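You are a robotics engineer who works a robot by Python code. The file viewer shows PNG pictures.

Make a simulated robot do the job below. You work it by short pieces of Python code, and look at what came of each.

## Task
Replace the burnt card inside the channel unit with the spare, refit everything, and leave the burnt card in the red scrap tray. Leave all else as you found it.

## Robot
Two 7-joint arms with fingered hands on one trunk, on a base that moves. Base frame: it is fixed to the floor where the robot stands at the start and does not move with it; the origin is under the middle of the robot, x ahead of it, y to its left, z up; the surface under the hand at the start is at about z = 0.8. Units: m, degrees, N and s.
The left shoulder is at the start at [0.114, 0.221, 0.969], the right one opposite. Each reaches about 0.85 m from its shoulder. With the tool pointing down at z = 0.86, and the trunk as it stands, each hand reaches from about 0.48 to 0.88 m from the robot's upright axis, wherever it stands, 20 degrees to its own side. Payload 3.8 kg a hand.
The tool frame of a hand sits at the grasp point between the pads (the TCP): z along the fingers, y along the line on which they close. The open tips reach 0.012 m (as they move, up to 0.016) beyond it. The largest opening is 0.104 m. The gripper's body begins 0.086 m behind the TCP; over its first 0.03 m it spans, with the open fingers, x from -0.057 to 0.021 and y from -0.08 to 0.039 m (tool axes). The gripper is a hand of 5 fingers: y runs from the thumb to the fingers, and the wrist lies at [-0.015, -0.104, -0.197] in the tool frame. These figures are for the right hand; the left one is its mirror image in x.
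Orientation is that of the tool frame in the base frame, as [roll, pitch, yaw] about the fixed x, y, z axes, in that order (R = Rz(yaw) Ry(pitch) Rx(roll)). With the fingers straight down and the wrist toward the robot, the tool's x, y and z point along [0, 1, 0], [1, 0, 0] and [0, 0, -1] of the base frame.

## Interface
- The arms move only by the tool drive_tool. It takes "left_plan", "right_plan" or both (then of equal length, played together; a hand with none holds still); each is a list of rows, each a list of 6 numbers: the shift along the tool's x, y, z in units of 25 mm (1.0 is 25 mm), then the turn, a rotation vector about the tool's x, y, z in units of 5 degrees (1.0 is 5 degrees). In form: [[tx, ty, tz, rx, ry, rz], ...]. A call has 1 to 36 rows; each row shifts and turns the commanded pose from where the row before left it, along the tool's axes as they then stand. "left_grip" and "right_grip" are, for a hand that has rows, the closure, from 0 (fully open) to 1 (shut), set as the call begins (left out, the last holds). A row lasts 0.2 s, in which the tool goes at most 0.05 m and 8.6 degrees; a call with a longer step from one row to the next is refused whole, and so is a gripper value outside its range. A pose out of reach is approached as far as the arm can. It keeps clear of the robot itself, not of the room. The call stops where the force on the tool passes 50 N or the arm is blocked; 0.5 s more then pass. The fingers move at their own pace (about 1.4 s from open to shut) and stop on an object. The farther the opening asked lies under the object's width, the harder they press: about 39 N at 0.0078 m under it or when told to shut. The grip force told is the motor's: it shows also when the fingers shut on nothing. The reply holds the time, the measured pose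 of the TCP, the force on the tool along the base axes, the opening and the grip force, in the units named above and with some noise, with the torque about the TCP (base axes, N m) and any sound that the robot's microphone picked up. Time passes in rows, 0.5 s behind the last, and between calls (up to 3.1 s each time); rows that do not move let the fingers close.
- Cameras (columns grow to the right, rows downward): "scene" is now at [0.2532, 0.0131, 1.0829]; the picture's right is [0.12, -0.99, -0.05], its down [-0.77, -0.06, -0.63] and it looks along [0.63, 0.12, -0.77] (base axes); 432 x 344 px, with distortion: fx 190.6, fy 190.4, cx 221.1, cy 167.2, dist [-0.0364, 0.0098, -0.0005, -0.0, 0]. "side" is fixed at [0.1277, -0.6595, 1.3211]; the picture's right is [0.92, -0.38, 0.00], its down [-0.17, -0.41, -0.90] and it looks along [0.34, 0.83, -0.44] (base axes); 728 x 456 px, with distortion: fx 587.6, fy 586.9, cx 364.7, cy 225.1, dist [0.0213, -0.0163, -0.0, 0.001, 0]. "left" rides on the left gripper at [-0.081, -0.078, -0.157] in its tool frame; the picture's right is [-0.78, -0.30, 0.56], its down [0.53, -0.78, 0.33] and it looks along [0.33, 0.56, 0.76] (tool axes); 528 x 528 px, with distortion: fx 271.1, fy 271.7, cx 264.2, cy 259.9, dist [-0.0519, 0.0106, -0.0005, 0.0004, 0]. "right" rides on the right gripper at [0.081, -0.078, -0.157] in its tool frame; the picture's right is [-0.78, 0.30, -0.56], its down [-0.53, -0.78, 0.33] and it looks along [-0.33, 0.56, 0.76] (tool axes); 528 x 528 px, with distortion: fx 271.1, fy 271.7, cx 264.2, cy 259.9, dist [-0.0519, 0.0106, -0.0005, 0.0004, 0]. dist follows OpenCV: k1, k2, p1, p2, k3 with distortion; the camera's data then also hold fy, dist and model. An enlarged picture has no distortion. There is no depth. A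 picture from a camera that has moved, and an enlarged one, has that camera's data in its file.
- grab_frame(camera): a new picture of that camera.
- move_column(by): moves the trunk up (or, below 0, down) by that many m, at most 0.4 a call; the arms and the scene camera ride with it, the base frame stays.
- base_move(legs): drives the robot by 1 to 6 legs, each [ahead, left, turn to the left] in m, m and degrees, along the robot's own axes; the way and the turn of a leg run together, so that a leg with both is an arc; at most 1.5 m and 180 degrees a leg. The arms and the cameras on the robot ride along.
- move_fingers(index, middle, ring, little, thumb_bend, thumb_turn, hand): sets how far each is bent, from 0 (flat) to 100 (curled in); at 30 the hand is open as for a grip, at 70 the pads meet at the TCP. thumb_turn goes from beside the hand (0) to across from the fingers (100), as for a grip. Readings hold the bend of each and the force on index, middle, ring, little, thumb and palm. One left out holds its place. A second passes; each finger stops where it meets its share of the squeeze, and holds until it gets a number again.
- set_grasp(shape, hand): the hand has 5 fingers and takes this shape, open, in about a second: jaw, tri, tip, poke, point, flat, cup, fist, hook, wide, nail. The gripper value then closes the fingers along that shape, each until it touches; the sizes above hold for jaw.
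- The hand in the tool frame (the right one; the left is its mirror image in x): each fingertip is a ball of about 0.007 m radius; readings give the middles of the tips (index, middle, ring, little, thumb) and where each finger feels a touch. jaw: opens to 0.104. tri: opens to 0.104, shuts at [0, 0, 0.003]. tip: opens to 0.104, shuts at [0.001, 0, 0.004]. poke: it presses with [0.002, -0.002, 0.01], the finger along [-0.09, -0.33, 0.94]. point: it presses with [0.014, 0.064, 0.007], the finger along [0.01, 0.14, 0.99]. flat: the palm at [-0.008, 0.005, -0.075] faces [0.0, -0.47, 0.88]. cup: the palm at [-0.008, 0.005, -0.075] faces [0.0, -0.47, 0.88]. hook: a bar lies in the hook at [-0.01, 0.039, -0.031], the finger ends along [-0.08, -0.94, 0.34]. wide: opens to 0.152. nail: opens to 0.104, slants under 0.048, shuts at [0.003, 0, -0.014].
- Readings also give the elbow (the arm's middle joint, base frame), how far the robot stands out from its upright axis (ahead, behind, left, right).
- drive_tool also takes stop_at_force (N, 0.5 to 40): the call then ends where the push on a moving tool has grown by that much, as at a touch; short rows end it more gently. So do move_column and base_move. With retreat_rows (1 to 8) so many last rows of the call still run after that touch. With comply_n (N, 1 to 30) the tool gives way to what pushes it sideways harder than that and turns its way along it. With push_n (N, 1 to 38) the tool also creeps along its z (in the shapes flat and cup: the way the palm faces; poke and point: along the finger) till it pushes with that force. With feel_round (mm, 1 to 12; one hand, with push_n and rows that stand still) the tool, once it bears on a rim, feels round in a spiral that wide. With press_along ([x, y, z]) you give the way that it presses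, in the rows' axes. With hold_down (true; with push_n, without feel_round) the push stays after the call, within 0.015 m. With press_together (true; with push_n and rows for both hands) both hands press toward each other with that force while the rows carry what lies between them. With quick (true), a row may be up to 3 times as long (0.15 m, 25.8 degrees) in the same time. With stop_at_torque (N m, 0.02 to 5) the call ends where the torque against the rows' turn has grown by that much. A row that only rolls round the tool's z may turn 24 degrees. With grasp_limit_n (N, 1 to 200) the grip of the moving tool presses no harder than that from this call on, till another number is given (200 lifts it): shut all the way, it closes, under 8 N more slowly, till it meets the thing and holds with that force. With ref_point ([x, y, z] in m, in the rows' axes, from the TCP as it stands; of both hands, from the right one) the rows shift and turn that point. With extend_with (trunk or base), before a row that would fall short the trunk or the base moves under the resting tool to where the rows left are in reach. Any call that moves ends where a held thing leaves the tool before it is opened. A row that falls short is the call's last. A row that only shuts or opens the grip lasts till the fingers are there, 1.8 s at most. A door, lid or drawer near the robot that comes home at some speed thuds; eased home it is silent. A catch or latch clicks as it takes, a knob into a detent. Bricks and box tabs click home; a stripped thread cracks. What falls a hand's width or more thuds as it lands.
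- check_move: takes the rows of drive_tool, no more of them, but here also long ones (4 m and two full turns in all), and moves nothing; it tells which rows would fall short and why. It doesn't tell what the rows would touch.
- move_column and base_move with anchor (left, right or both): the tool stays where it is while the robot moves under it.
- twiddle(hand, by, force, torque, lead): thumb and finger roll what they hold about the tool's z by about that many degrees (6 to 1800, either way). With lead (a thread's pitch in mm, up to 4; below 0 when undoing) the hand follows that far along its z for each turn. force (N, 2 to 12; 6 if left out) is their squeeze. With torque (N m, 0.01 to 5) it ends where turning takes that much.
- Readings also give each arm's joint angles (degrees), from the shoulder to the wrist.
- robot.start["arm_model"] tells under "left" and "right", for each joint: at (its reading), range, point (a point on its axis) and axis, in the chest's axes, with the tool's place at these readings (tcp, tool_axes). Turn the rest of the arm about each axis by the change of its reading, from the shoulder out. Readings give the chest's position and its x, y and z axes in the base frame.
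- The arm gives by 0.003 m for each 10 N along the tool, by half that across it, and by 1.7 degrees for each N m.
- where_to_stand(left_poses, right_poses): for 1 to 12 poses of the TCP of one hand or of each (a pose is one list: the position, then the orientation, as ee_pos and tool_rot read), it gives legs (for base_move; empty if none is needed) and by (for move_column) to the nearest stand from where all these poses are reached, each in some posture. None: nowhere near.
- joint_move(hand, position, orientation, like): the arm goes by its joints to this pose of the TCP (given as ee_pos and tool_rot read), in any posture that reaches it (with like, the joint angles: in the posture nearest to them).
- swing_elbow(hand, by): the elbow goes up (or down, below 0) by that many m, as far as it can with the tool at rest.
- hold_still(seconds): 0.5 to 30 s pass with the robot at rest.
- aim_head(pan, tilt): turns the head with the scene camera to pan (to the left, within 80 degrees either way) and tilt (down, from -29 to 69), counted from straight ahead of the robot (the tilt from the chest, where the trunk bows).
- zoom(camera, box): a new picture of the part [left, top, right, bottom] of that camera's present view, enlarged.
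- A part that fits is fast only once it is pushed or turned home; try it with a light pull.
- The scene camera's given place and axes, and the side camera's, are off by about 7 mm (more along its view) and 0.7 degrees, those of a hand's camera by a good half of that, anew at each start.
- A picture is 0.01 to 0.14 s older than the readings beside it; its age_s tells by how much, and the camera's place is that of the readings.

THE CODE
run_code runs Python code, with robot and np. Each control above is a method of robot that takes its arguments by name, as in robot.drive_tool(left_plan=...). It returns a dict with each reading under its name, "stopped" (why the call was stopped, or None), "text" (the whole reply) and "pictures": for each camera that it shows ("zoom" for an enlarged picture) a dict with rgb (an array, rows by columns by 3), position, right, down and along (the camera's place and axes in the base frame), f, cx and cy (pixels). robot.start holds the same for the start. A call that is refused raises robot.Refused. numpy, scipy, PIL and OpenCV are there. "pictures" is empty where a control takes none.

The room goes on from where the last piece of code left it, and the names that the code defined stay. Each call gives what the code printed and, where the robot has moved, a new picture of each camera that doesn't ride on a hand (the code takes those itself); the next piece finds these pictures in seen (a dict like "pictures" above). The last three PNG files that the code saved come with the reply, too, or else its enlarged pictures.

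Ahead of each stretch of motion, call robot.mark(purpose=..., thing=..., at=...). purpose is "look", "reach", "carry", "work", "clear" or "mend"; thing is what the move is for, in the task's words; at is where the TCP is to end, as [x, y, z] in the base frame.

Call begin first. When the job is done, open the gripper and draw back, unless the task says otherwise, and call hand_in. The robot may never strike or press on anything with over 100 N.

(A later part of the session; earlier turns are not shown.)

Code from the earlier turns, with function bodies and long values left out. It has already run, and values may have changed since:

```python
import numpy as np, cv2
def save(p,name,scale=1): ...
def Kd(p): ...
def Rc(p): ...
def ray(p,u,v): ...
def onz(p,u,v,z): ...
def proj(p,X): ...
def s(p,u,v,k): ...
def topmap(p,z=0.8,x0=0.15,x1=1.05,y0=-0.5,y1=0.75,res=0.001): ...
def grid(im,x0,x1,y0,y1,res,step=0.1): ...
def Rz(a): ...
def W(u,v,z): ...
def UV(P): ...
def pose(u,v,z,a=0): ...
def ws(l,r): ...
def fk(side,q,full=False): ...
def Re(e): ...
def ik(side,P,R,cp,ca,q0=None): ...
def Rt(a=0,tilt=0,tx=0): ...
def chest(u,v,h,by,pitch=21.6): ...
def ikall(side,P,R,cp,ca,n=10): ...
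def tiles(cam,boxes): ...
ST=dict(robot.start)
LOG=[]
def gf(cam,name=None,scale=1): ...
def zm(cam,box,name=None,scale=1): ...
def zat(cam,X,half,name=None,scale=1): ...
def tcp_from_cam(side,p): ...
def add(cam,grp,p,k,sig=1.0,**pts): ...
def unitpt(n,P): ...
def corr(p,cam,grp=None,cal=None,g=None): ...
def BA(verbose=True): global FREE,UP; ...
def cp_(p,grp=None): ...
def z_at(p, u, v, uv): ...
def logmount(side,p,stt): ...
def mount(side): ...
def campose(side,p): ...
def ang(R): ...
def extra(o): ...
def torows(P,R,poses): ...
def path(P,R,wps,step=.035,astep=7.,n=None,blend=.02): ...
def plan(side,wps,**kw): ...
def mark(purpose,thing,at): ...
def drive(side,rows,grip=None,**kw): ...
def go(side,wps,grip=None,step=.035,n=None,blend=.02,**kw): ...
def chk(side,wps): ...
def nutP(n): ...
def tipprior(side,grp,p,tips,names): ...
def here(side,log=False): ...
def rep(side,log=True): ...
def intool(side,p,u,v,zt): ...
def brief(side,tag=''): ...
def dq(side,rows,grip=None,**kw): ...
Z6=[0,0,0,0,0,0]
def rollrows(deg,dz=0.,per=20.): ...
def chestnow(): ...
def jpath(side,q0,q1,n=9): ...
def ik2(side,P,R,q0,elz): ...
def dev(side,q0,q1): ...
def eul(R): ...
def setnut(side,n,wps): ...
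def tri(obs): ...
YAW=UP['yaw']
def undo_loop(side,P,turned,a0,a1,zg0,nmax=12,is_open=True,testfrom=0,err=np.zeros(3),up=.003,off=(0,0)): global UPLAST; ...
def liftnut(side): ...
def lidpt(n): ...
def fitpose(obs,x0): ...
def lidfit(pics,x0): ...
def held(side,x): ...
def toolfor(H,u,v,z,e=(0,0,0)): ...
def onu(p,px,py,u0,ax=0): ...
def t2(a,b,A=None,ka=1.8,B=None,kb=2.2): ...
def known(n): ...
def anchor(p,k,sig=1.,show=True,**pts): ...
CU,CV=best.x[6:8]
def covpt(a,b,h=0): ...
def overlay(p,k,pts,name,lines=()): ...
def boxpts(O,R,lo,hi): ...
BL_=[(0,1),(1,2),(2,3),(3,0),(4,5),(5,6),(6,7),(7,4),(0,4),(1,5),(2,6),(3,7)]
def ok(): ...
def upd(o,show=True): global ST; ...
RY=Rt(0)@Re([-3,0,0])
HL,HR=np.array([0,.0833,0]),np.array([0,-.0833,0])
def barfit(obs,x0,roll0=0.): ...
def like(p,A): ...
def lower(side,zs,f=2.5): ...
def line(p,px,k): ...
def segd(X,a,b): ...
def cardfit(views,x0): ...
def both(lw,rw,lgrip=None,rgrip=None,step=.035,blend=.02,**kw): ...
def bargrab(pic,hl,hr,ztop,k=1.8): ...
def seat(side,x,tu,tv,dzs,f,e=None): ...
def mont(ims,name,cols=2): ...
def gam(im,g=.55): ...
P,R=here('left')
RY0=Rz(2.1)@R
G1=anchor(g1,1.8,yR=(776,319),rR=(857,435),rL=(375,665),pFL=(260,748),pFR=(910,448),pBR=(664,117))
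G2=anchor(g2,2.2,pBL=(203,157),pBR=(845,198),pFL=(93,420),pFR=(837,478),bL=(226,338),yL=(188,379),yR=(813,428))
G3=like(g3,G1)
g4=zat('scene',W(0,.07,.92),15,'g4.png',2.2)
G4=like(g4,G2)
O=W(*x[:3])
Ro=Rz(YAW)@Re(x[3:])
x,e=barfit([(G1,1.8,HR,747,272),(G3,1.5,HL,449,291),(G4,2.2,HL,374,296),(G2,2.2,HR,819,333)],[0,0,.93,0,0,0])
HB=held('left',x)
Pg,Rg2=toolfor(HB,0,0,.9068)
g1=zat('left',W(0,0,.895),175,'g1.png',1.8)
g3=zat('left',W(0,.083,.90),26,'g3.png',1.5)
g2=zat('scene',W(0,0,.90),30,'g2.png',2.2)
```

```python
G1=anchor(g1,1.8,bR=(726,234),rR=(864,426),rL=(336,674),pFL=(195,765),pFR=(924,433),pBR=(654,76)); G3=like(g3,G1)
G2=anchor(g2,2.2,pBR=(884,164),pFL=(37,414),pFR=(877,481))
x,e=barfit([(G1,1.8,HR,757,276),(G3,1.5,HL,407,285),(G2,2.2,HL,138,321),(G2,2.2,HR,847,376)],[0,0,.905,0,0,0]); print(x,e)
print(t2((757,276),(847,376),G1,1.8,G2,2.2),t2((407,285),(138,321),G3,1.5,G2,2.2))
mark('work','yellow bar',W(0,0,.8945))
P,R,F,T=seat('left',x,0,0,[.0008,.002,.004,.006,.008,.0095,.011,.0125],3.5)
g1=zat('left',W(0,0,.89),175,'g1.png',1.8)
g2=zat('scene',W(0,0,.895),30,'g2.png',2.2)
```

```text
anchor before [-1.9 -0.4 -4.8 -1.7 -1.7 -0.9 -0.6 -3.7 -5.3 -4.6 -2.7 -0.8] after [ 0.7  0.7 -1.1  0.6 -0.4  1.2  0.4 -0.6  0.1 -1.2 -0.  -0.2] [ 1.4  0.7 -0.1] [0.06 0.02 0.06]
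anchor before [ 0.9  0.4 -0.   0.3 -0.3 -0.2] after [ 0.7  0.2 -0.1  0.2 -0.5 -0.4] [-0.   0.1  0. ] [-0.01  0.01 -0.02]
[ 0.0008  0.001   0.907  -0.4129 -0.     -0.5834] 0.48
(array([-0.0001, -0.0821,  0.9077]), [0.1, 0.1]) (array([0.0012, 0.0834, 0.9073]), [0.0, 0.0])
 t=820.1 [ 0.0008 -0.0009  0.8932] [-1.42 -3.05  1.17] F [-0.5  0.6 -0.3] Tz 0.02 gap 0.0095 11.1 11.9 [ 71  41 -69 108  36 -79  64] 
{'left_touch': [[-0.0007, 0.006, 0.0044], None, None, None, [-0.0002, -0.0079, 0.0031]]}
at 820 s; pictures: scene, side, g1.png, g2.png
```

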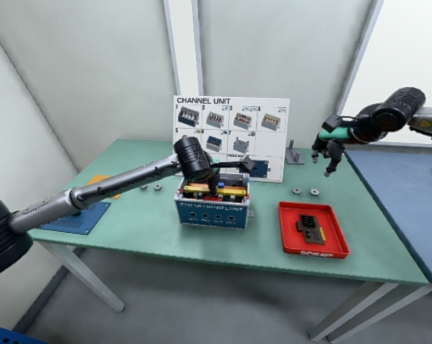

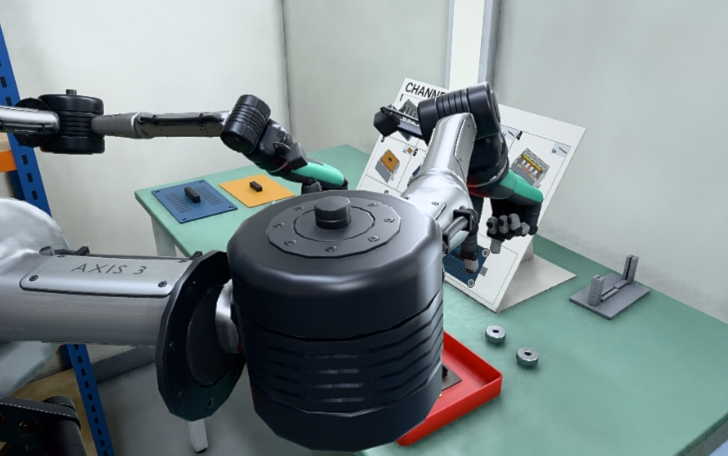

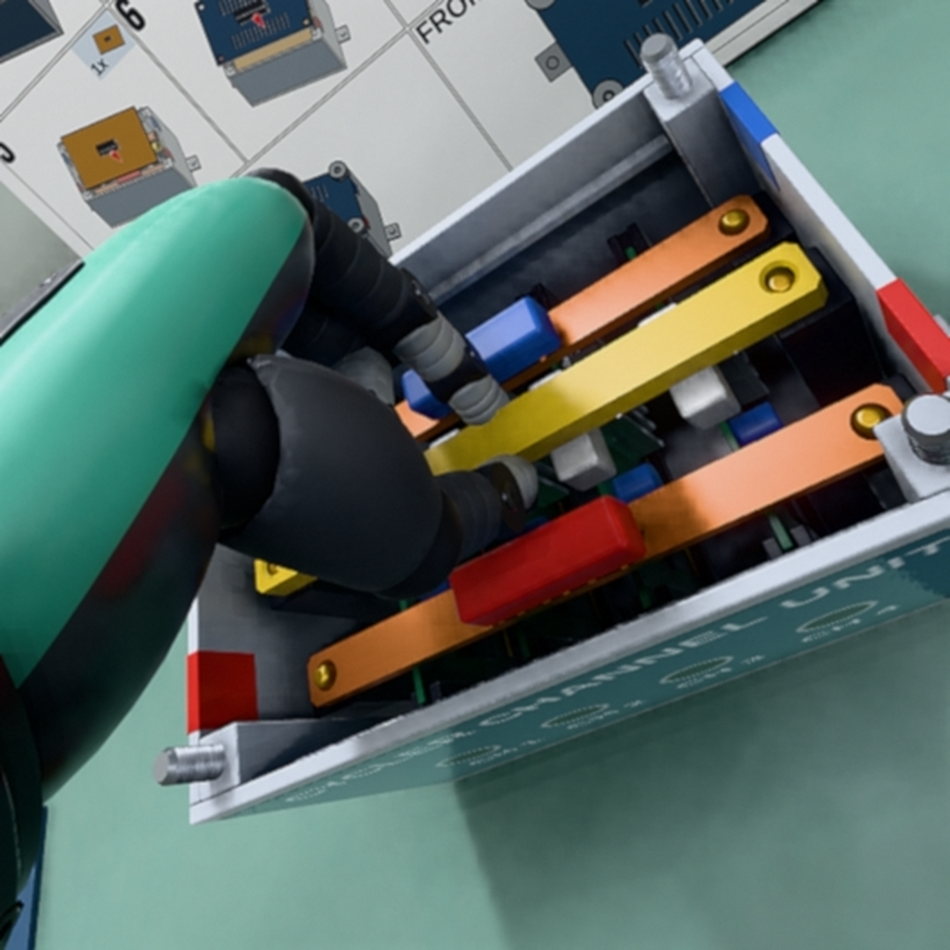

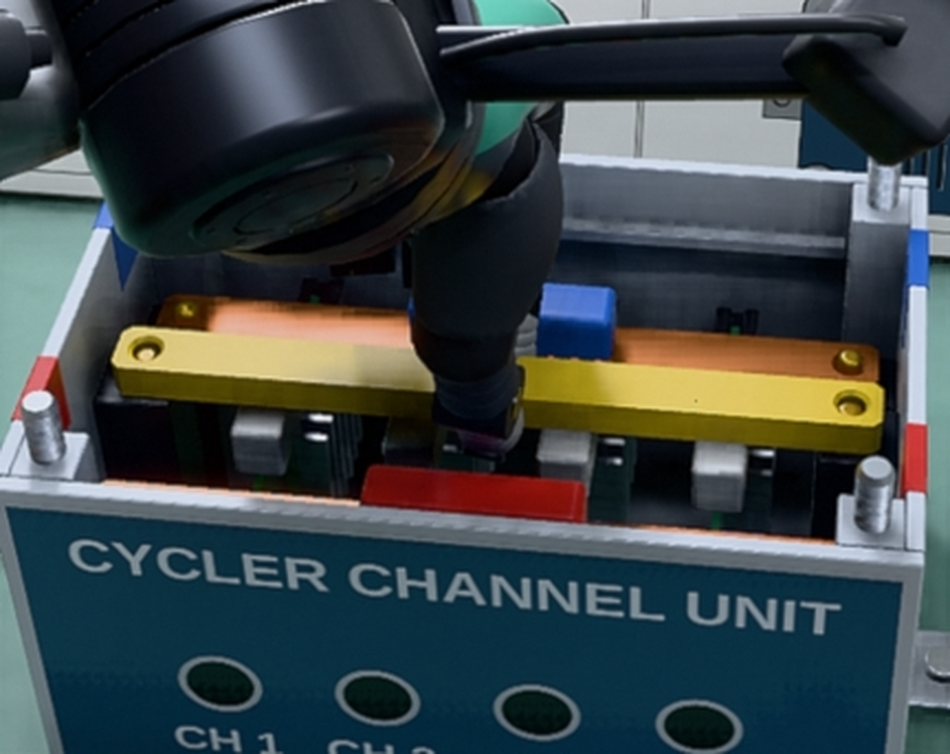

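```python
P,R,F,T=lower('left',[.0008,.0016],3)
mark('clear','yellow bar',W(0,0,.95))
dq('left',[Z6],grip=.78); P,R,F,T=brief('left','open')
go('left',[(P+[0,0,.06],R),(W(.03,.16,.965),RY)],blend=.02); ok()
g1=gf('left','g1.png',1.8)
g2=zat('scene',W(0,0,.895),30,'g2.png',2.2)
g4=zat('scene',W(.068,.428,.803),36,'g4.png',2.2)
for i in range(160,174):
    l=LOG[i]; print(i,l['clock'],UV(np.array(l['left_ee_pos'])),l['left_tool_rot'],l['left_contact_force'],l['left_finger_gap'],l['left_finger_force'],l['left_finger forces'],l['left_shape'],l.get('left_touch'))
```

```text
touch t=820.7 [ 0.0008 -0.0009  0.8929] [-1.42 -3.12  1.17] F [-0.4  1.2  1.5] Tz 0.02 gap 0.0095 11.1 12.2 [ 71  41 -69 108  36 -78  64] 
open t=822.3 [-0.0002  0.0002  0.8927] [-1.43 -3.01  1.21] F [ 1.1 -1.2  1.2] Tz -0.02 gap 0.0226 1.7 2.2 [ 71  41 -69 108  36 -78  64] 
  >> left joints allow a turn about the tool's z of: [130.0, -150.0]
left t=824.3 at [0.0299 0.1599 0.965 ] read- [-0.6  0.3  0. ] fk- [ 0.1 -1.   0.6] att [ 0.19 -2.75  0.07] F [-0.1 -0.5  0.4] T [-0.05  0.02 -0.02] gap 0.0208 0.1 [0.0, 0.0, 0.0, 0.0, 0.0, 0.0] q [ 75  59 -60 104  55 -72  42] stop None
160 602.1 [-0.0027  0.0019  0.9523] [180.0, 0.2, 101.7] [0.2, 0.1, 0.3] 0.034 0.0 [0.0, 0.0, 0.0, 0.1, 0.0, 0.0] tri None
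161 603.3 [ 0.001  -0.0004  0.9172] [-180.0, 0.3, 102.2] [-0.7, -0.9, 0.1] 0.034 0.1 [0.0, 0.0, 0.0, 0.0, 0.0, 0.0] tri None
162 604.3 [-0.0003 -0.0002  0.9116] [-180.0, 0.3, 102.2] [0.6, 0.9, 0.0] 0.034 0.2 [0.0, 0.1, 0.0, 0.1, 0.0, 0.0] tri None
163 606.5 [-0.      0.0001  0.9114] [179.9, -0.2, 102.2] [2.2, -1.0, 0.8] 0.0088 12.5 [8.0, 5.7, 0.0, 0.0, 11.2, 0.0] tri [[-0.0088, 0.0063, 0.0034], [0.0095, 0.0069, 0.0045], None, None, [-0.0008, -0.0082, 0.0031]]
164 608.9 [-0.0017  0.0006  0.9535] [-179.9, -0.3, 102.1] [0.1, -0.6, -1.0] 0.0094 12.1 [6.2, 5.3, 0.0, 0.1, 11.4, 0.0] tri [[-0.0091, 0.0053, 0.0042], [0.0091, 0.0057, 0.0044], None, None, [-0.0005, -0.0085, 0.0033]]
165 610.6 [0.0214 0.121  0.9716] [179.4, 1.1, 103.0] [0.1, -0.8, 0.7] 0.0 2.9 [0.0, 0.1, 0.0, 0.0, 0.1, 0.0] tri None
166 613.0 [0.0209 0.1225 0.95  ] [179.4, 1.4, 102.9] [-0.9, 0.3, -0.3] 0.0 12.0 [0.0, 0.1, 0.0, 0.0, 0.0, 0.0] tri None
167 615.2 [0.0296 0.1772 0.8809] [175.9, 45.4, 98.9] [0.8, 0.0, 0.6] 0.0279 0.0 [0.0, 0.1, 0.0, 0.0, 0.0, 0.0] tri None
168 617.6 [0.0278 0.1641 0.8695] [176.2, 45.2, 99.2] [-0.7, 0.4, 0.4] 0.0279 0.1 [0.1, 0.1, 0.0, 0.0, 0.0, 0.0] tri None
169 618.7 [0.0265 0.1652 0.8687] [176.2, 45.2, 99.2] [0.1, 1.1, -0.3] 0.0087 11.4 [0.6, 1.3, 0.0, 0.1, 1.5, 0.0] tri [[-0.0094, 0.0053, 0.0038], [0.0094, 0.0053, 0.004], None, None, [0.0001, -0.0091, 0.0049]]
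170 621.3 [0.0267 0.1642 0.8963] [177.2, 49.0, 100.0] [0.0, -0.1, -1.0] 0.0077 15.9 [8.2, 7.3, 0.1, 0.0, 15.4, 0.0] tri [[-0.0096, 0.0051, 0.0031], [0.0092, 0.0043, 0.004], None, None, [0.0002, -0.0095, 0.0026]]
171 625.1 [0.0692 0.4288 0.8275] [176.9, 0.2, 102.6] [-0.2, -0.9, -0.3] 0.0077 16.1 [8.9, 6.9, 0.0, 0.1, 15.8, 0.0] tri [[-0.0101, 0.0048, 0.0038], [0.0088, 0.0055, 0.004], None, None, [0.0004, -0.009, 0.0021]]
172 627.1 [0.0701 0.4286 0.816 ] [176.9, 0.1, 102.7] [1.0, 0.2, 1.5] 0.0077 16.2 [9.2, 6.6, 0.1, 0.1, 15.5, 0.0] tri [[-0.0084, 0.0054, 0.0044], [0.0093, 0.0051, 0.0045], None, None, [0.0004, -0.0086, 0.0024]]
173 629.3 [0.0683 0.4288 0.8509] [176.8, 0.0, 102.6] [0.2, 0.4, 0.8] 0.0274 0.1 [0.1, 0.0, 0.1, 0.0, 0.0, 0.0] tri None
at 824 s; pictures: scene, side, g1.png, g2.png, g4.png
```

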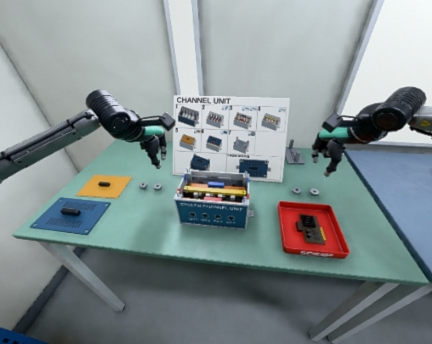

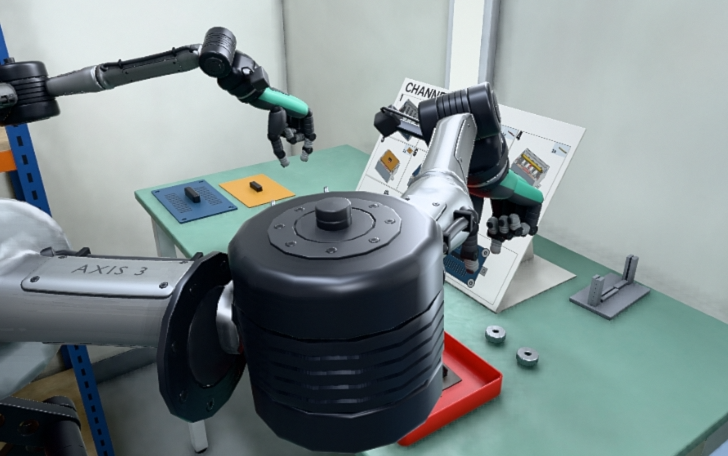

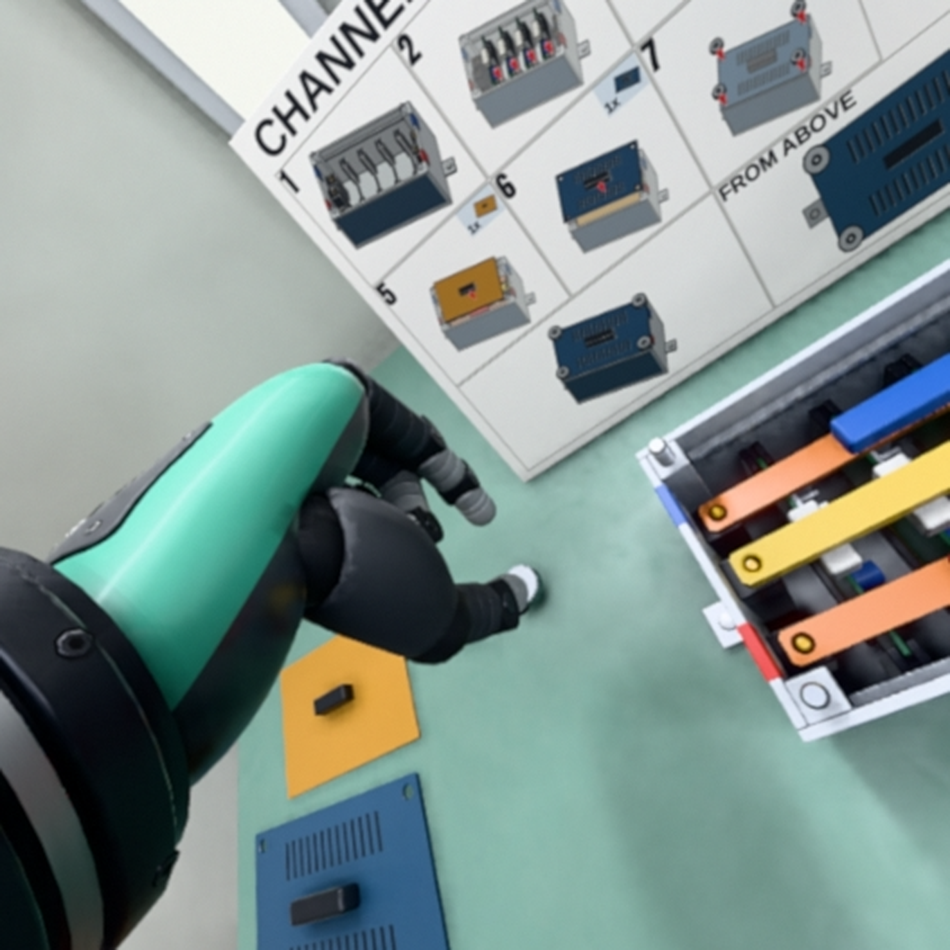

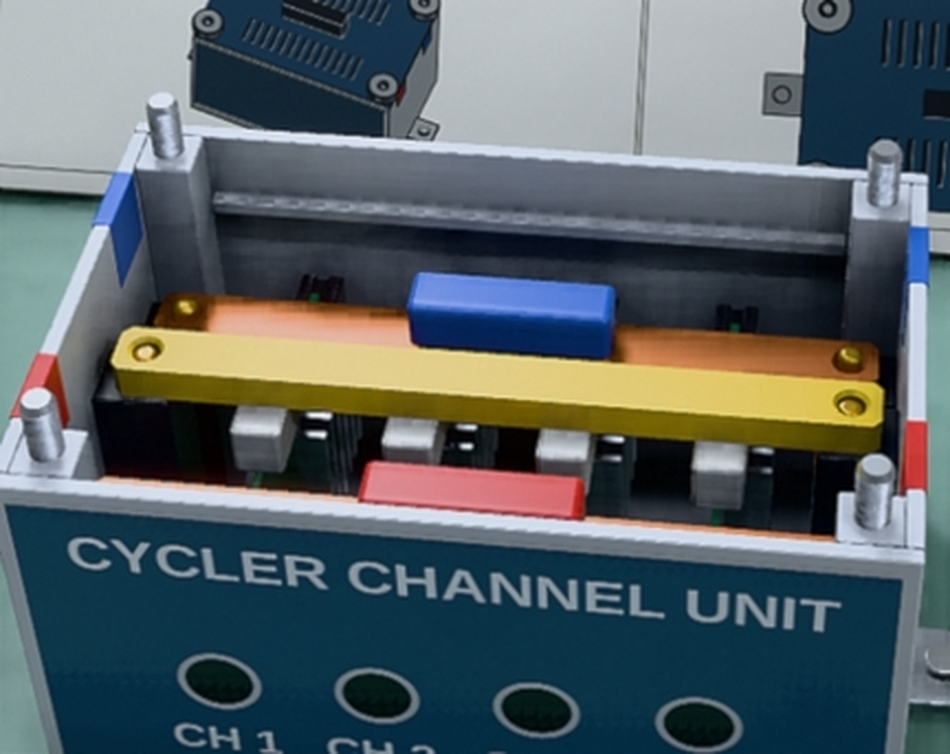

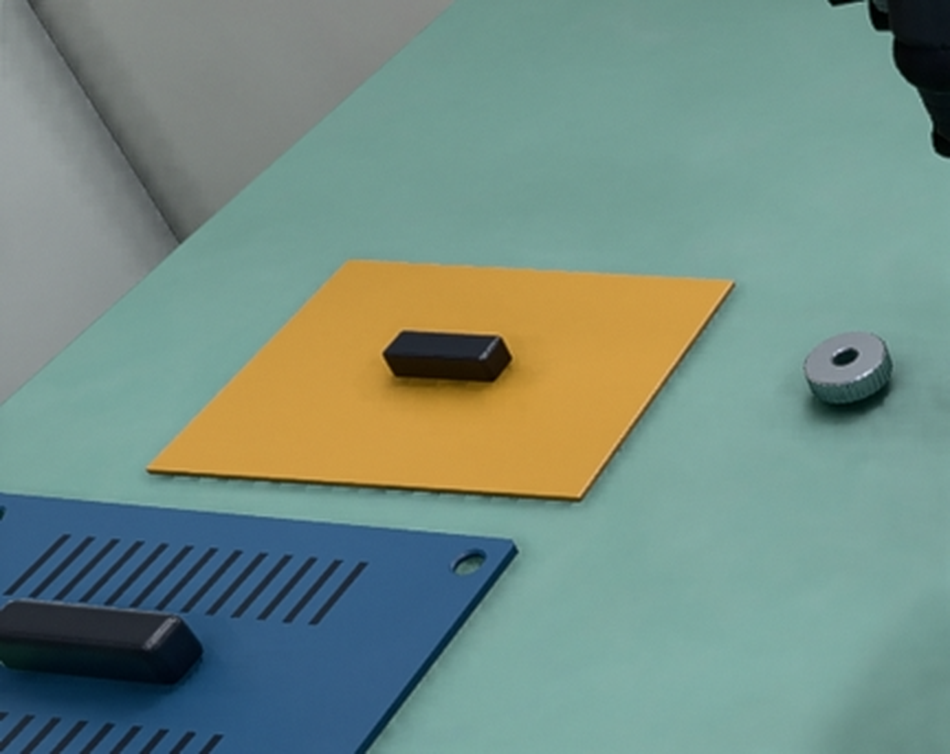

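```python
G1=cp_(g1);G4=cp_(g4)
xc,e=fitpose([(G4,2.2,covpt(1,1),349,260),(G4,2.2,covpt(1,-1),735,282),(G4,2.2,covpt(-1,-1),582,497),(G4,2.2,covpt(-1,1),147,470),(G1,1.8,covpt(-1,-1),420,737),(G1,1.8,covpt(-1,1),290,797),(G1,1.8,covpt(1,1),279,669)],[.068,.428,.803,0,0,0]); print(xc,e,CU,CV)
mark('reach','inner cover',W(xc[0],xc[1],.8135))
o=upd(robot.set_grasp(shape='tri',hand='left'),False)
Rcv=Rt(xc[5])@Re([-3,0,0])
go('left',[(W(xc[0]-.005,xc[1]-.04,.9),Rcv),(W(xc[0],xc[1],.87),Rcv),(W(xc[0],xc[1],.832),Rcv)],grip=.73); ok()
g1=zat('left',W(xc[0],xc[1],.81),170,'g1.png',1.8)
g4=zat('scene',W(.068,.428,.81),30,'g4.png',2.2)
```

```text
[ 0.069   0.4301  0.8034  0.2022 -0.3266  1.4302] 0.72 0.056833665448894836 0.08004468799315897
  >> left joints allow a turn about the tool's z of: [20.0, -100.0]
left t=827.9 at [0.0698 0.4291 0.8306] read- [ 0.2 -0.1  0.1] fk- [ 0.4 -0.3  0.8] att [-0.19 -3.21  1.29] F [-0.  -1.1 -0.3] T [0.03 0.   0.03] gap 0.0274 0.1 [0.1, 0.0, 0.0, 0.0, 0.0, 0.0] q [ 64  60 -56  55  82 -44 -11] stop None
at 828 s; pictures: scene, side, g1.png, g4.png
```

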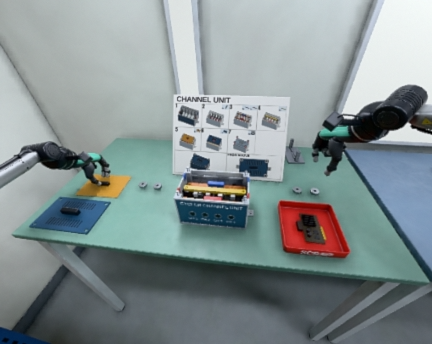

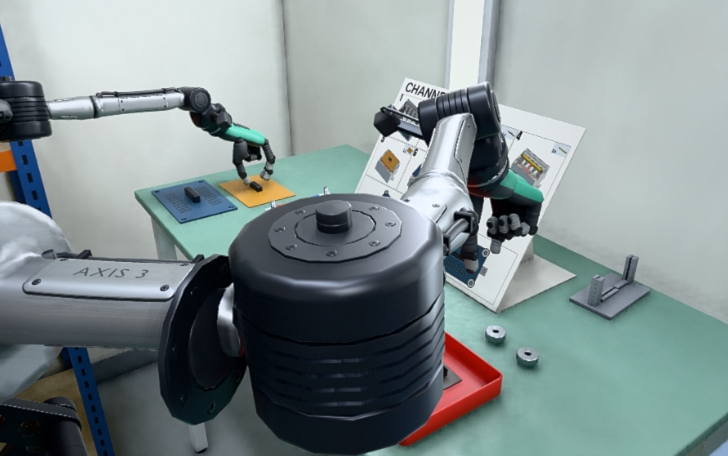

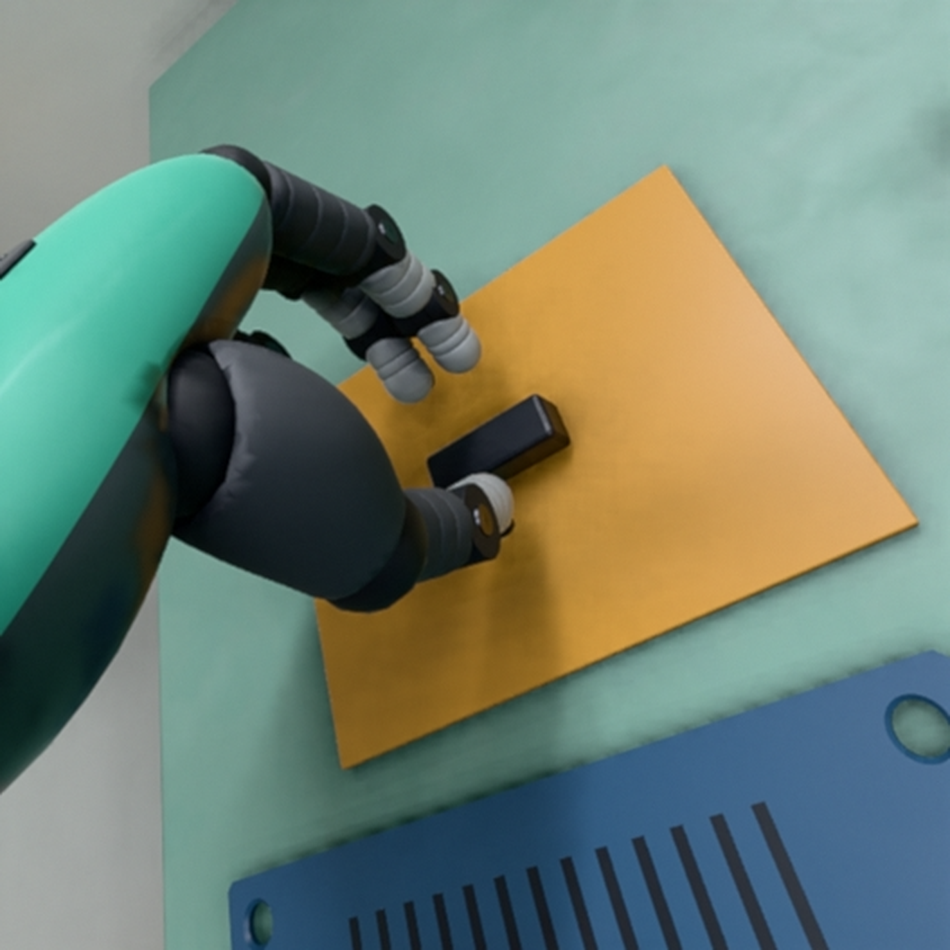

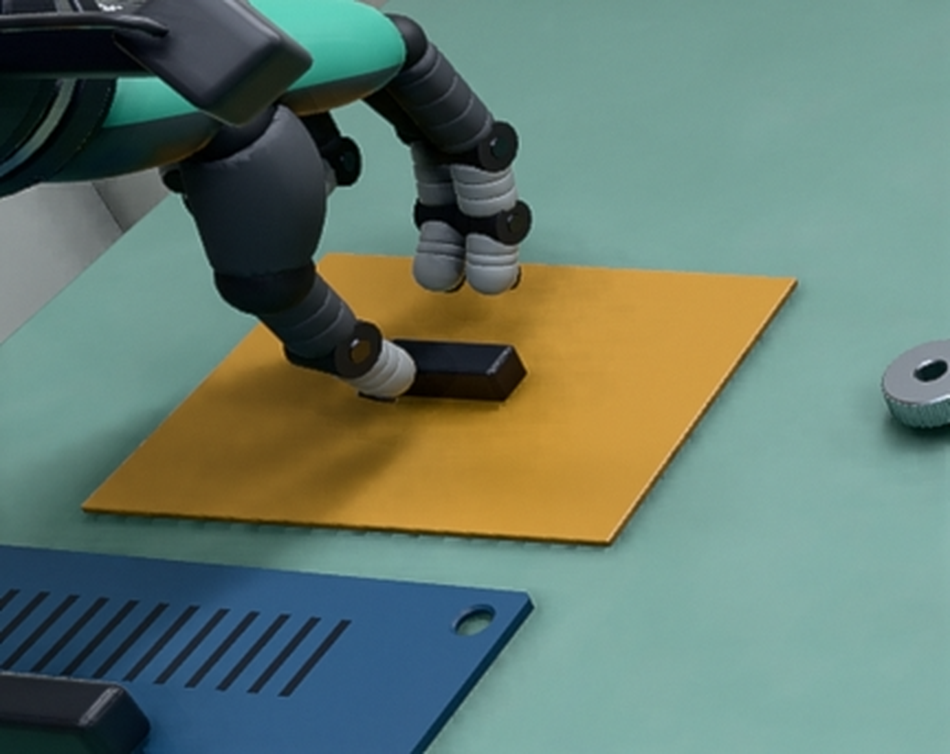

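```python
G1=cp_(g1);G4=cp_(g4)
xc,e=fitpose([(G4,2.2,covpt(1,1),326,253),(G4,2.2,covpt(1,-1),797,279),(G4,2.2,covpt(-1,-1),610,541),(G4,2.2,covpt(-1,1),81,509),(G1,1.8,covpt(-1,-1),917,521),(G1,1.8,covpt(-1,1),342,767),(G1,1.8,covpt(1,-1),664,165)],xc); print(xc,e)
Pc,_=campose('left',g1); P,R=here('left'); d=W(xc[0],xc[1],0)-Pc; d[2]=0; print(UV(Pc),d)
Rcv=Rt(xc[5])@Re([-3,0,0])
dq('left',torows(P,R,[(P+d*min(1,(i+1)/2)-[0,0,z],Rcv) for i,z in enumerate([.005,.010,.013,.015,.0165,.018,.0195])]),stop_at_force=3); P,R,F,T=brief('left'); print({k:v for k,v in ST.items() if 'touch' in k})
drive('left',[Z6],grip=1,grasp_limit_n=16)
g1=zat('left',W(xc[0],xc[1],.81),70,'g1.png',1.8)
```

```text
[ 0.067   0.4284  0.8048 -0.0169 -0.2334  1.4886] 0.55
[0.0695 0.4292 0.8304] [-0.0024 -0.0013  0.    ]
  >> stopped in row 7 (left hand): the force on the tool changed by as much as was asked; the commanded pose now lies on the row's line, as far along as the tool got
 t=829.9 [0.0673 0.4288 0.8158] [ 0.06 -3.02  1.51] F [ 1.3 -0.4 -0.2] Tz -0.01 gap 0.0313 0.0 0.0 [ 64  59 -58  54  83 -42 -11] stopped in row 7 (left hand): the force on the tool changed by as much as was asked; the commanded pose now lies on the row's line, as far along as the tool got
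{}
  >> left_touch: [[-0.0075, 0.0055, 0.0035], [0.009, 0.0049, 0.003], -, -, [-0.0008, -0.0085, 0.0034]] | left joints allow a turn about the tool's z of: [20.0, -90.0]
left t=831.8 at [0.0674 0.4289 0.8159] read- [-0.2 -0.2  0.5] fk- [-1.   0.2  1.6] att [ 0.1  -3.11  1.51] F [-0.7 -0.7  1.1] T [-0.02  0.04 -0.05] gap 0.0103 16.0 [7.1, 6.0, 0.0, 0.0, 13.0, 0.0] q [ 64  60 -58  54  83 -42 -11] stop None
at 832 s; pictures: scene, side, g1.png
```

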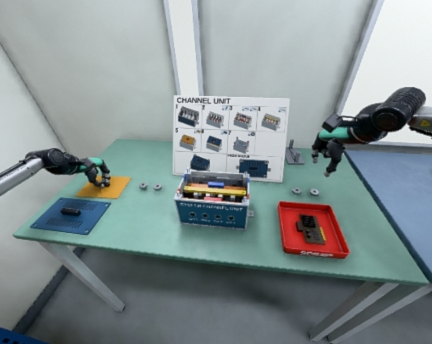

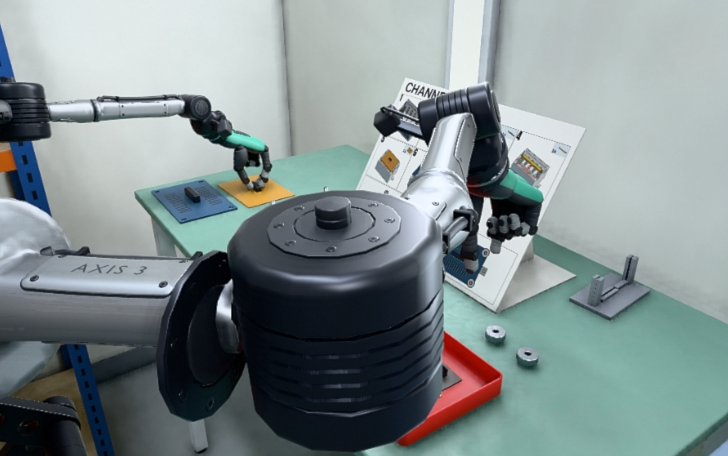

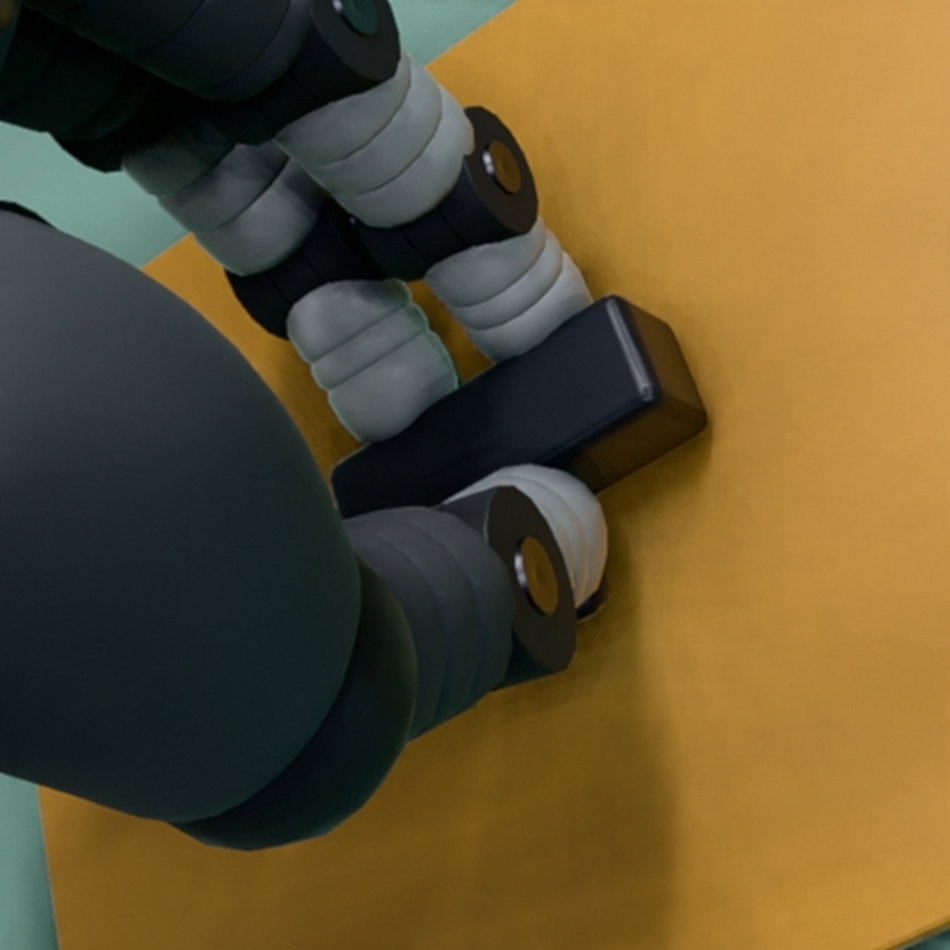

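```python
mark('carry','inner cover',W(0,0,.909))
P,R=here('left')
go('left',[(P+[0,0,.02],R)],n=4); ok()
assert ST['left_finger_gap']>.007 and ST['left_finger forces'][4]>8
P,R=here('left'); Rc0_=Rz(-1.5)@R
go('left',[(W(.055,.39,.90),Rc0_),(W(.02,.2,.958),Rc0_),(W(0,0,.958),Rc0_),(W(0,0,.947),Rc0_)],step=.022,blend=.03); ok()
g1=zat('left',W(0,0,.925),190,'g1.png',1.8)
g2=zat('scene',W(0,0,.92),34,'g2.png',2.2)
```

```text
>> left_touch: [[-0.0081, 0.0042, 0.0039], [0.0091, 0.0054, 0.003], -, -, [0.0002, -0.0087, 0.0033]] | left joints allow a turn about the tool's z of: [30.0, -100.0]
left t=833.1 at [0.0675 0.4284 0.8352] read- [-0.4  0.2 -0.1] fk- [-1.3 -0.1  1.6] att [ 0.09 -3.14  1.52] F [-0.3  0.9 -1.5] T [-0.02  0.01  0.02] gap 0.0098 15.6 [7.0, 6.6, 0.0, 0.0, 13.4, 0.1] q [ 65  61 -57  56  82 -44 -10] stop None
  >> left_touch: [[-0.0089, 0.0047, 0.003], [0.0094, 0.0053, 0.0034], -, -, [0.0, -0.0094, 0.0027]] | left joints allow a turn about the tool's z of: [160.0, -140.0]
left t=838.3 at [ 0.0005 -0.0002  0.949 ] read- [-0.1 -0.  -0.6] fk- [0.1 0.9 0.7] att [ 0.38 -2.79  0.26] F [ 0.4  0.3 -1.4] T [-0.   -0.02  0.01] gap 0.0098 16.3 [6.9, 6.4, 0.0, 0.1, 13.3, 0.1] q [ 76  39 -66 108  42 -85  61] stop None
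at 838 s; pictures: scene, side, g1.png, g2.png
```

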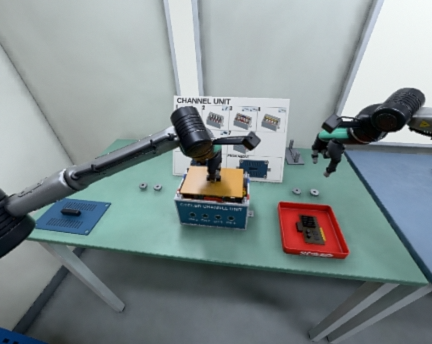

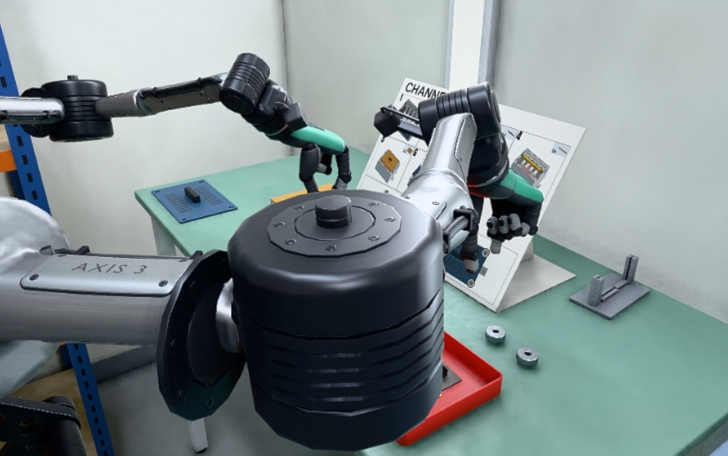

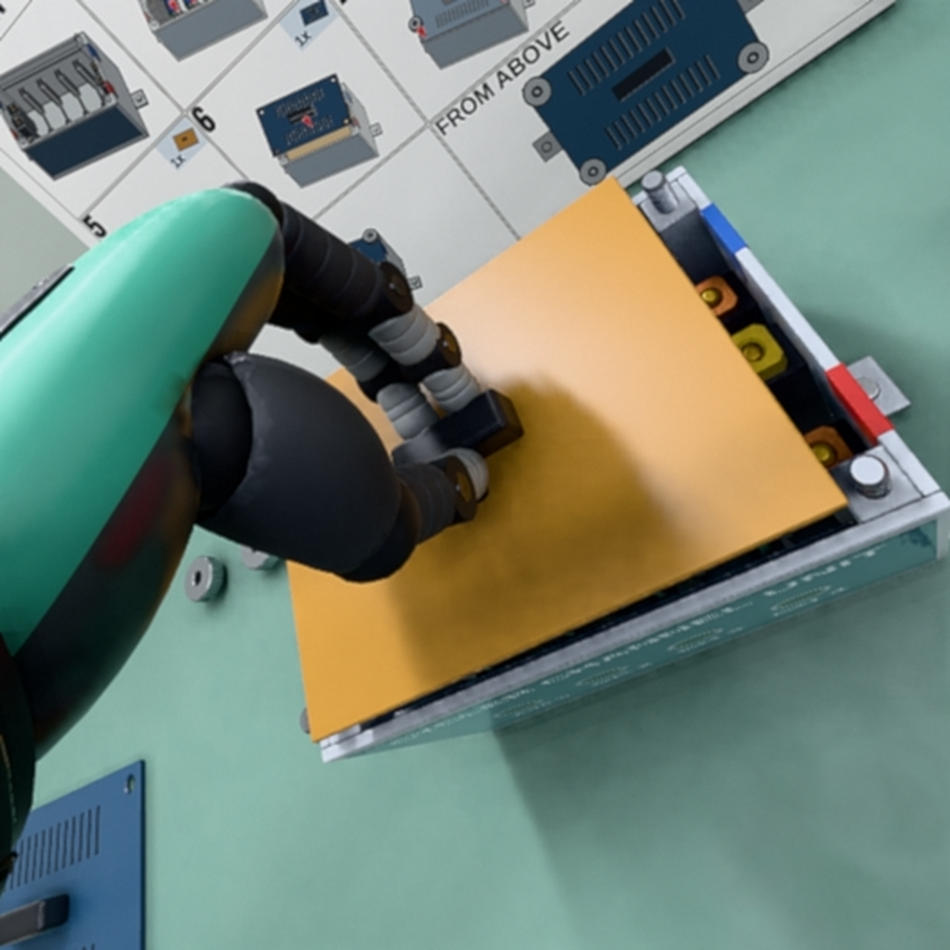

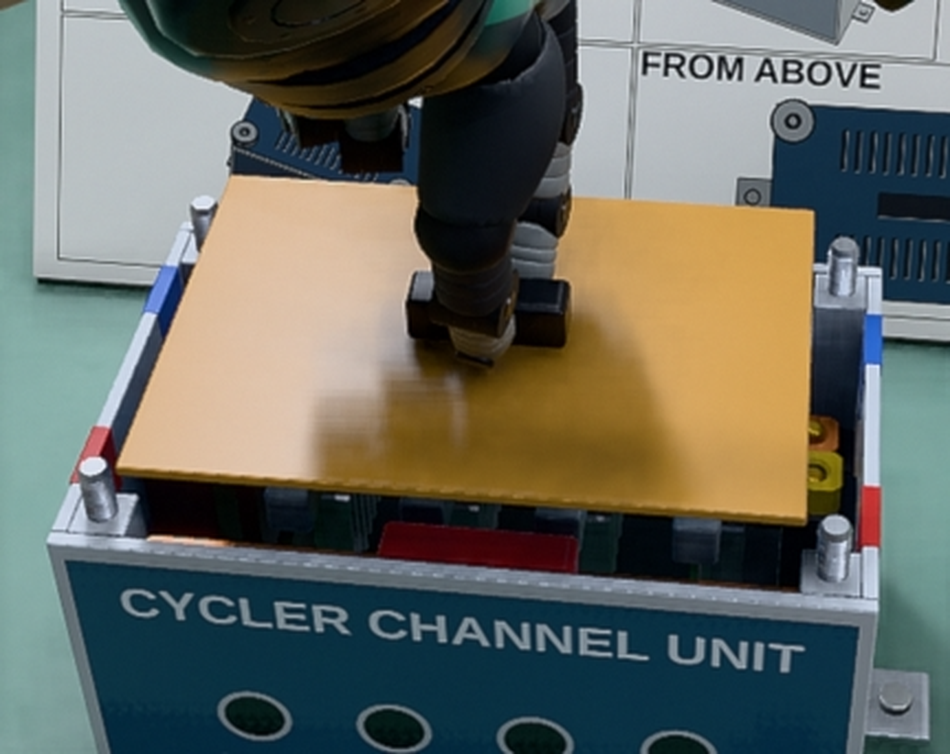

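```python
G1=anchor(g1,1.8,pFR=(868,471),pBR=(653,181),yR=(757,351),bR=(710,296),rR=(822,452))
G2=anchor(g2,2.2,pBL=(203,203),pBR=(844,244),pFL=(93,466),pFR=(836,523))
xc,e=fitpose([(G2,2.2,covpt(1,1),231,176),(G2,2.2,covpt(1,-1),812,211),(G2,2.2,covpt(-1,-1),807,518),(G2,2.2,covpt(-1,1),116,468),(G1,1.8,covpt(-1,-1),847,503),(G1,1.8,covpt(-1,1),311,741),(G1,1.8,covpt(1,-1),613,175)],[0,0,.937,0,0,0]); print(xc,e)
HCv=held('left',xc); Pg,Rg2=toolfor(HCv,0,0,.9195); print(HCv[0],UV(Pg),ang(Rg2))
go('left',[(Pg,Rg2)],step=.01,stop_at_force=3.5); ok()
g1=zat('left',W(0,0,.915),190,'g1.png',1.8)
g2=zat('scene',W(0,0,.915),32,'g2.png',2.2)
```

```text
anchor before [-1.2 -2.3  0.7  0.1 -3.1  0.5  0.4 -0.3 -0.8 -0.4] after [ 0.2 -1.2  1.1  0.2 -2.3  0.9  1.   0.   0.2  0.4] [ 0.7  0.2 -0.5] [ 0.04  0.02 -0.01]
anchor before [0.5 0.8 0.6 1.1 0.3 0.7 0.4 1.4] after [ 0.  -0.   0.1  0.  -0.1 -0.2 -0.   0.3] [-0.2 -0.1 -0.1] [ 0.    0.04 -0.04]
[-0.0015 -0.      0.9365  0.5045  0.5967  0.8148] 1.06
[ 0.0001 -0.0026  0.0124] [ 0.0019 -0.0001  0.932 ] [-0.12 -3.39 -0.53]
  >> left_touch: [[-0.0073, 0.0056, 0.0028], [0.0093, 0.005, 0.0029], -, -, [0.0, -0.0091, 0.003]] | left joints allow a turn about the tool's z of: [200.0, -130.0]
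left t=839.5 at [0.0019 0.0002 0.9318] read- [0.7 0.2 0.5] fk- [0.6 0.7 0.9] att [-0.52 -3.81 -0.78] F [-0.3 -0.1 -0.8] T [-0.01 -0.01  0.  ] gap 0.0098 15.9 [6.8, 6.4, 0.1, 0.0, 13.3, 0.1] q [ 74  41 -67 109  40 -81  61] stop None
at 839 s; pictures: scene, side, g1.png, g2.png
```

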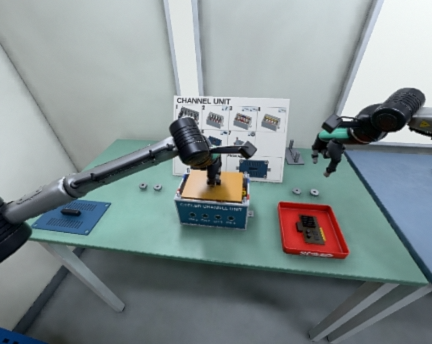

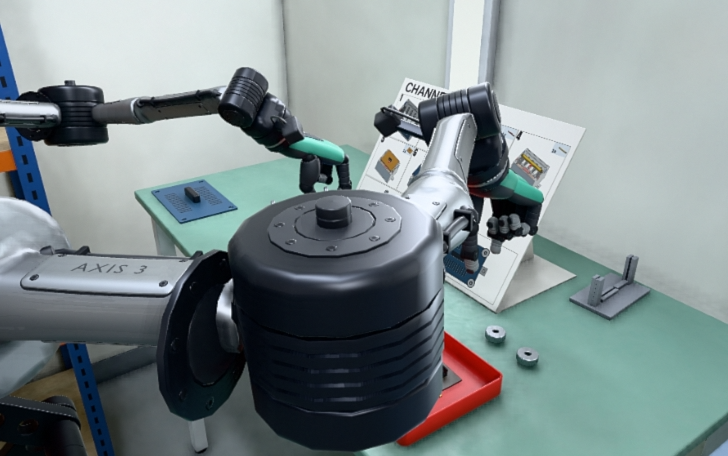

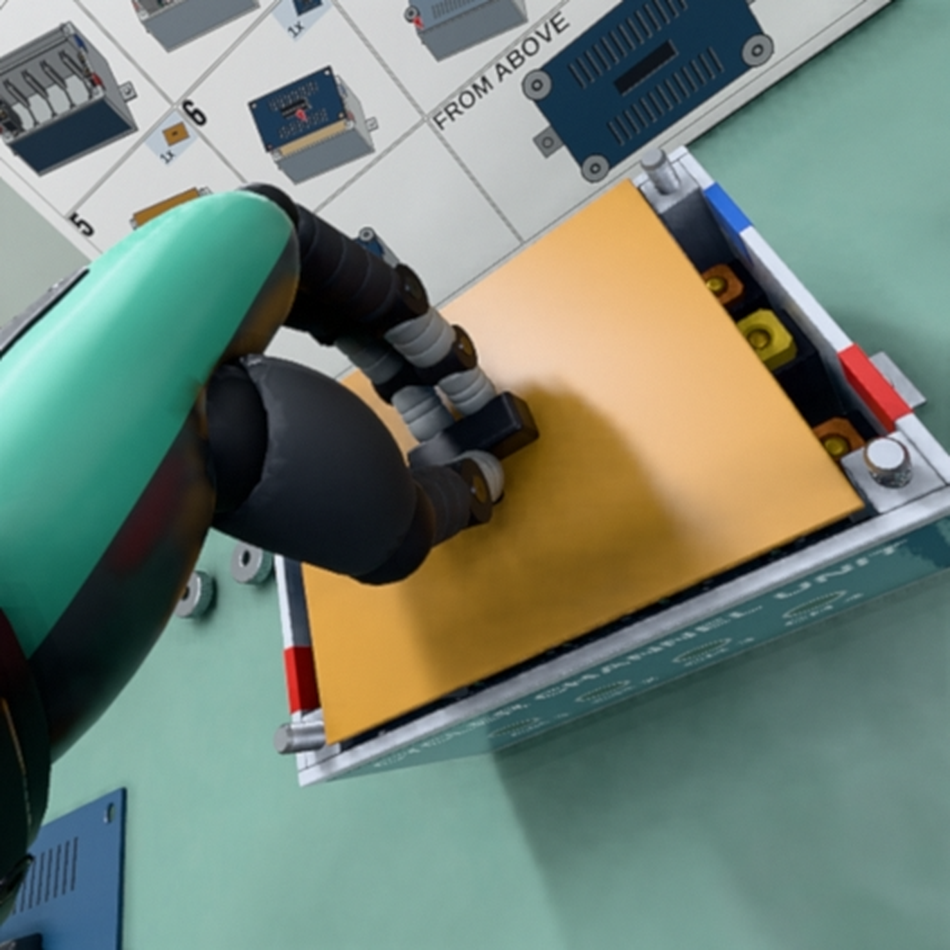

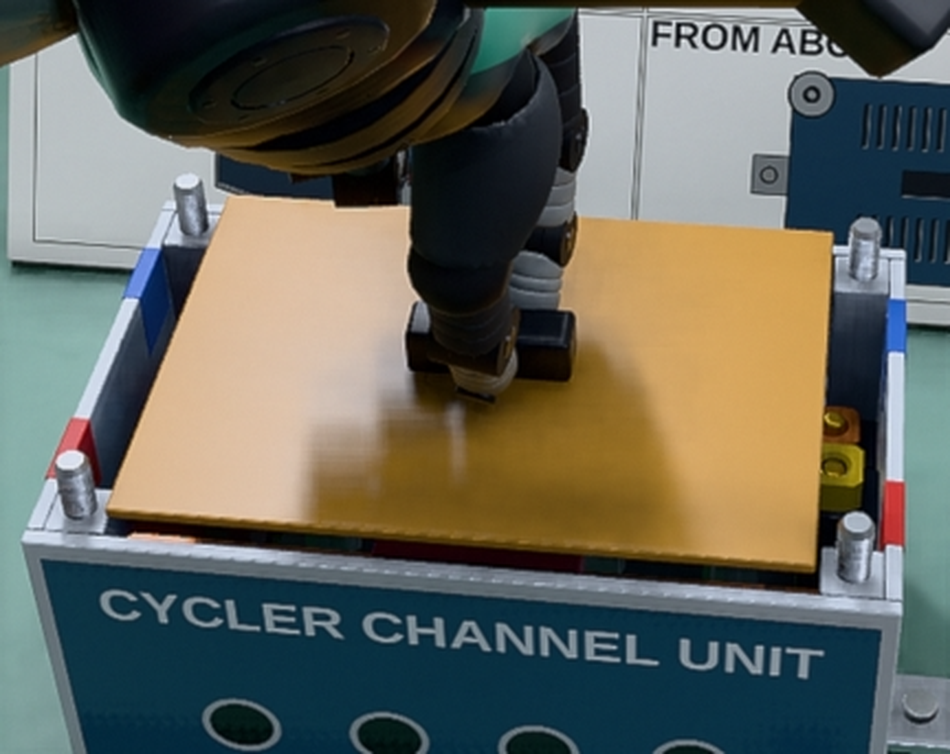

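```python
G1=anchor(g1,1.8,pFR=(886,457),pBR=(653,159),yR=(762,337),bR=(717,286),rR=(837,444),pFL=(283,740))
G2=anchor(g2,2.2,pBL=(187,182),pBR=(865,225),pFL=(69,460),pFR=(857,521))
xc,e=fitpose([(G2,2.2,covpt(1,1),230,195),(G2,2.2,covpt(1,-1),832,232),(G2,2.2,covpt(-1,-1),814,564),(G2,2.2,covpt(-1,1),107,510),(G1,1.8,covpt(-1,-1),864,504),(G1,1.8,covpt(-1,1),327,743),(G1,1.8,covpt(1,-1),628,180)],[0,0,.92,0,0,0]); print(xc,e)
print([np.round(xc[:3]+Re(xc[3:])@covpt(a,b),4) for a in(1,-1) for b in (1,-1)])
print('post FR',UV(onz(*s(G1,840,460,1.8),.914)),UV(onz(*s(G1,878,513,1.8),.914)),'post FL',UV(onz(*s(G1,343,752,1.8),.914)))
```

```text
anchor before [-5.2 -6.7 -2.2 -2.1 -4.9 -1.1 -3.5 -2.9 -5.  -2.2 -0.5 -5.6] after [ 0.8 -1.8  0.6 -0.2 -1.3  1.8 -0.5 -0.6 -0.7  1.4  0.5 -0.6] [ 2.1  0.8 -0.4] [ 0.1  -0.09 -0.  ]
anchor before [0.8 0.6 1.2 1.  1.3 0.6 0.8 1.1] after [-0.2 -0.1  0.2  0.2  0.3 -0.1 -0.2  0.1] [-0.  -0.2 -0.2] [-0.01  0.03 -0.05]
[ 0.0013  0.0003  0.919  -0.3484 -0.4698 -0.2171] 0.78
[array([0.0584, 0.0801, 0.919 ]), array([ 0.0578, -0.08  ,  0.9199]), array([-0.0553,  0.0806,  0.918 ]), array([-0.0559, -0.0795,  0.919 ])]
post FR [-0.0446 -0.0809  0.914 ] [-0.0577 -0.0808  0.914 ] post FL [-0.058   0.0796  0.914 ]
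at 839 s; pictures: none, as the robot has not moved
```

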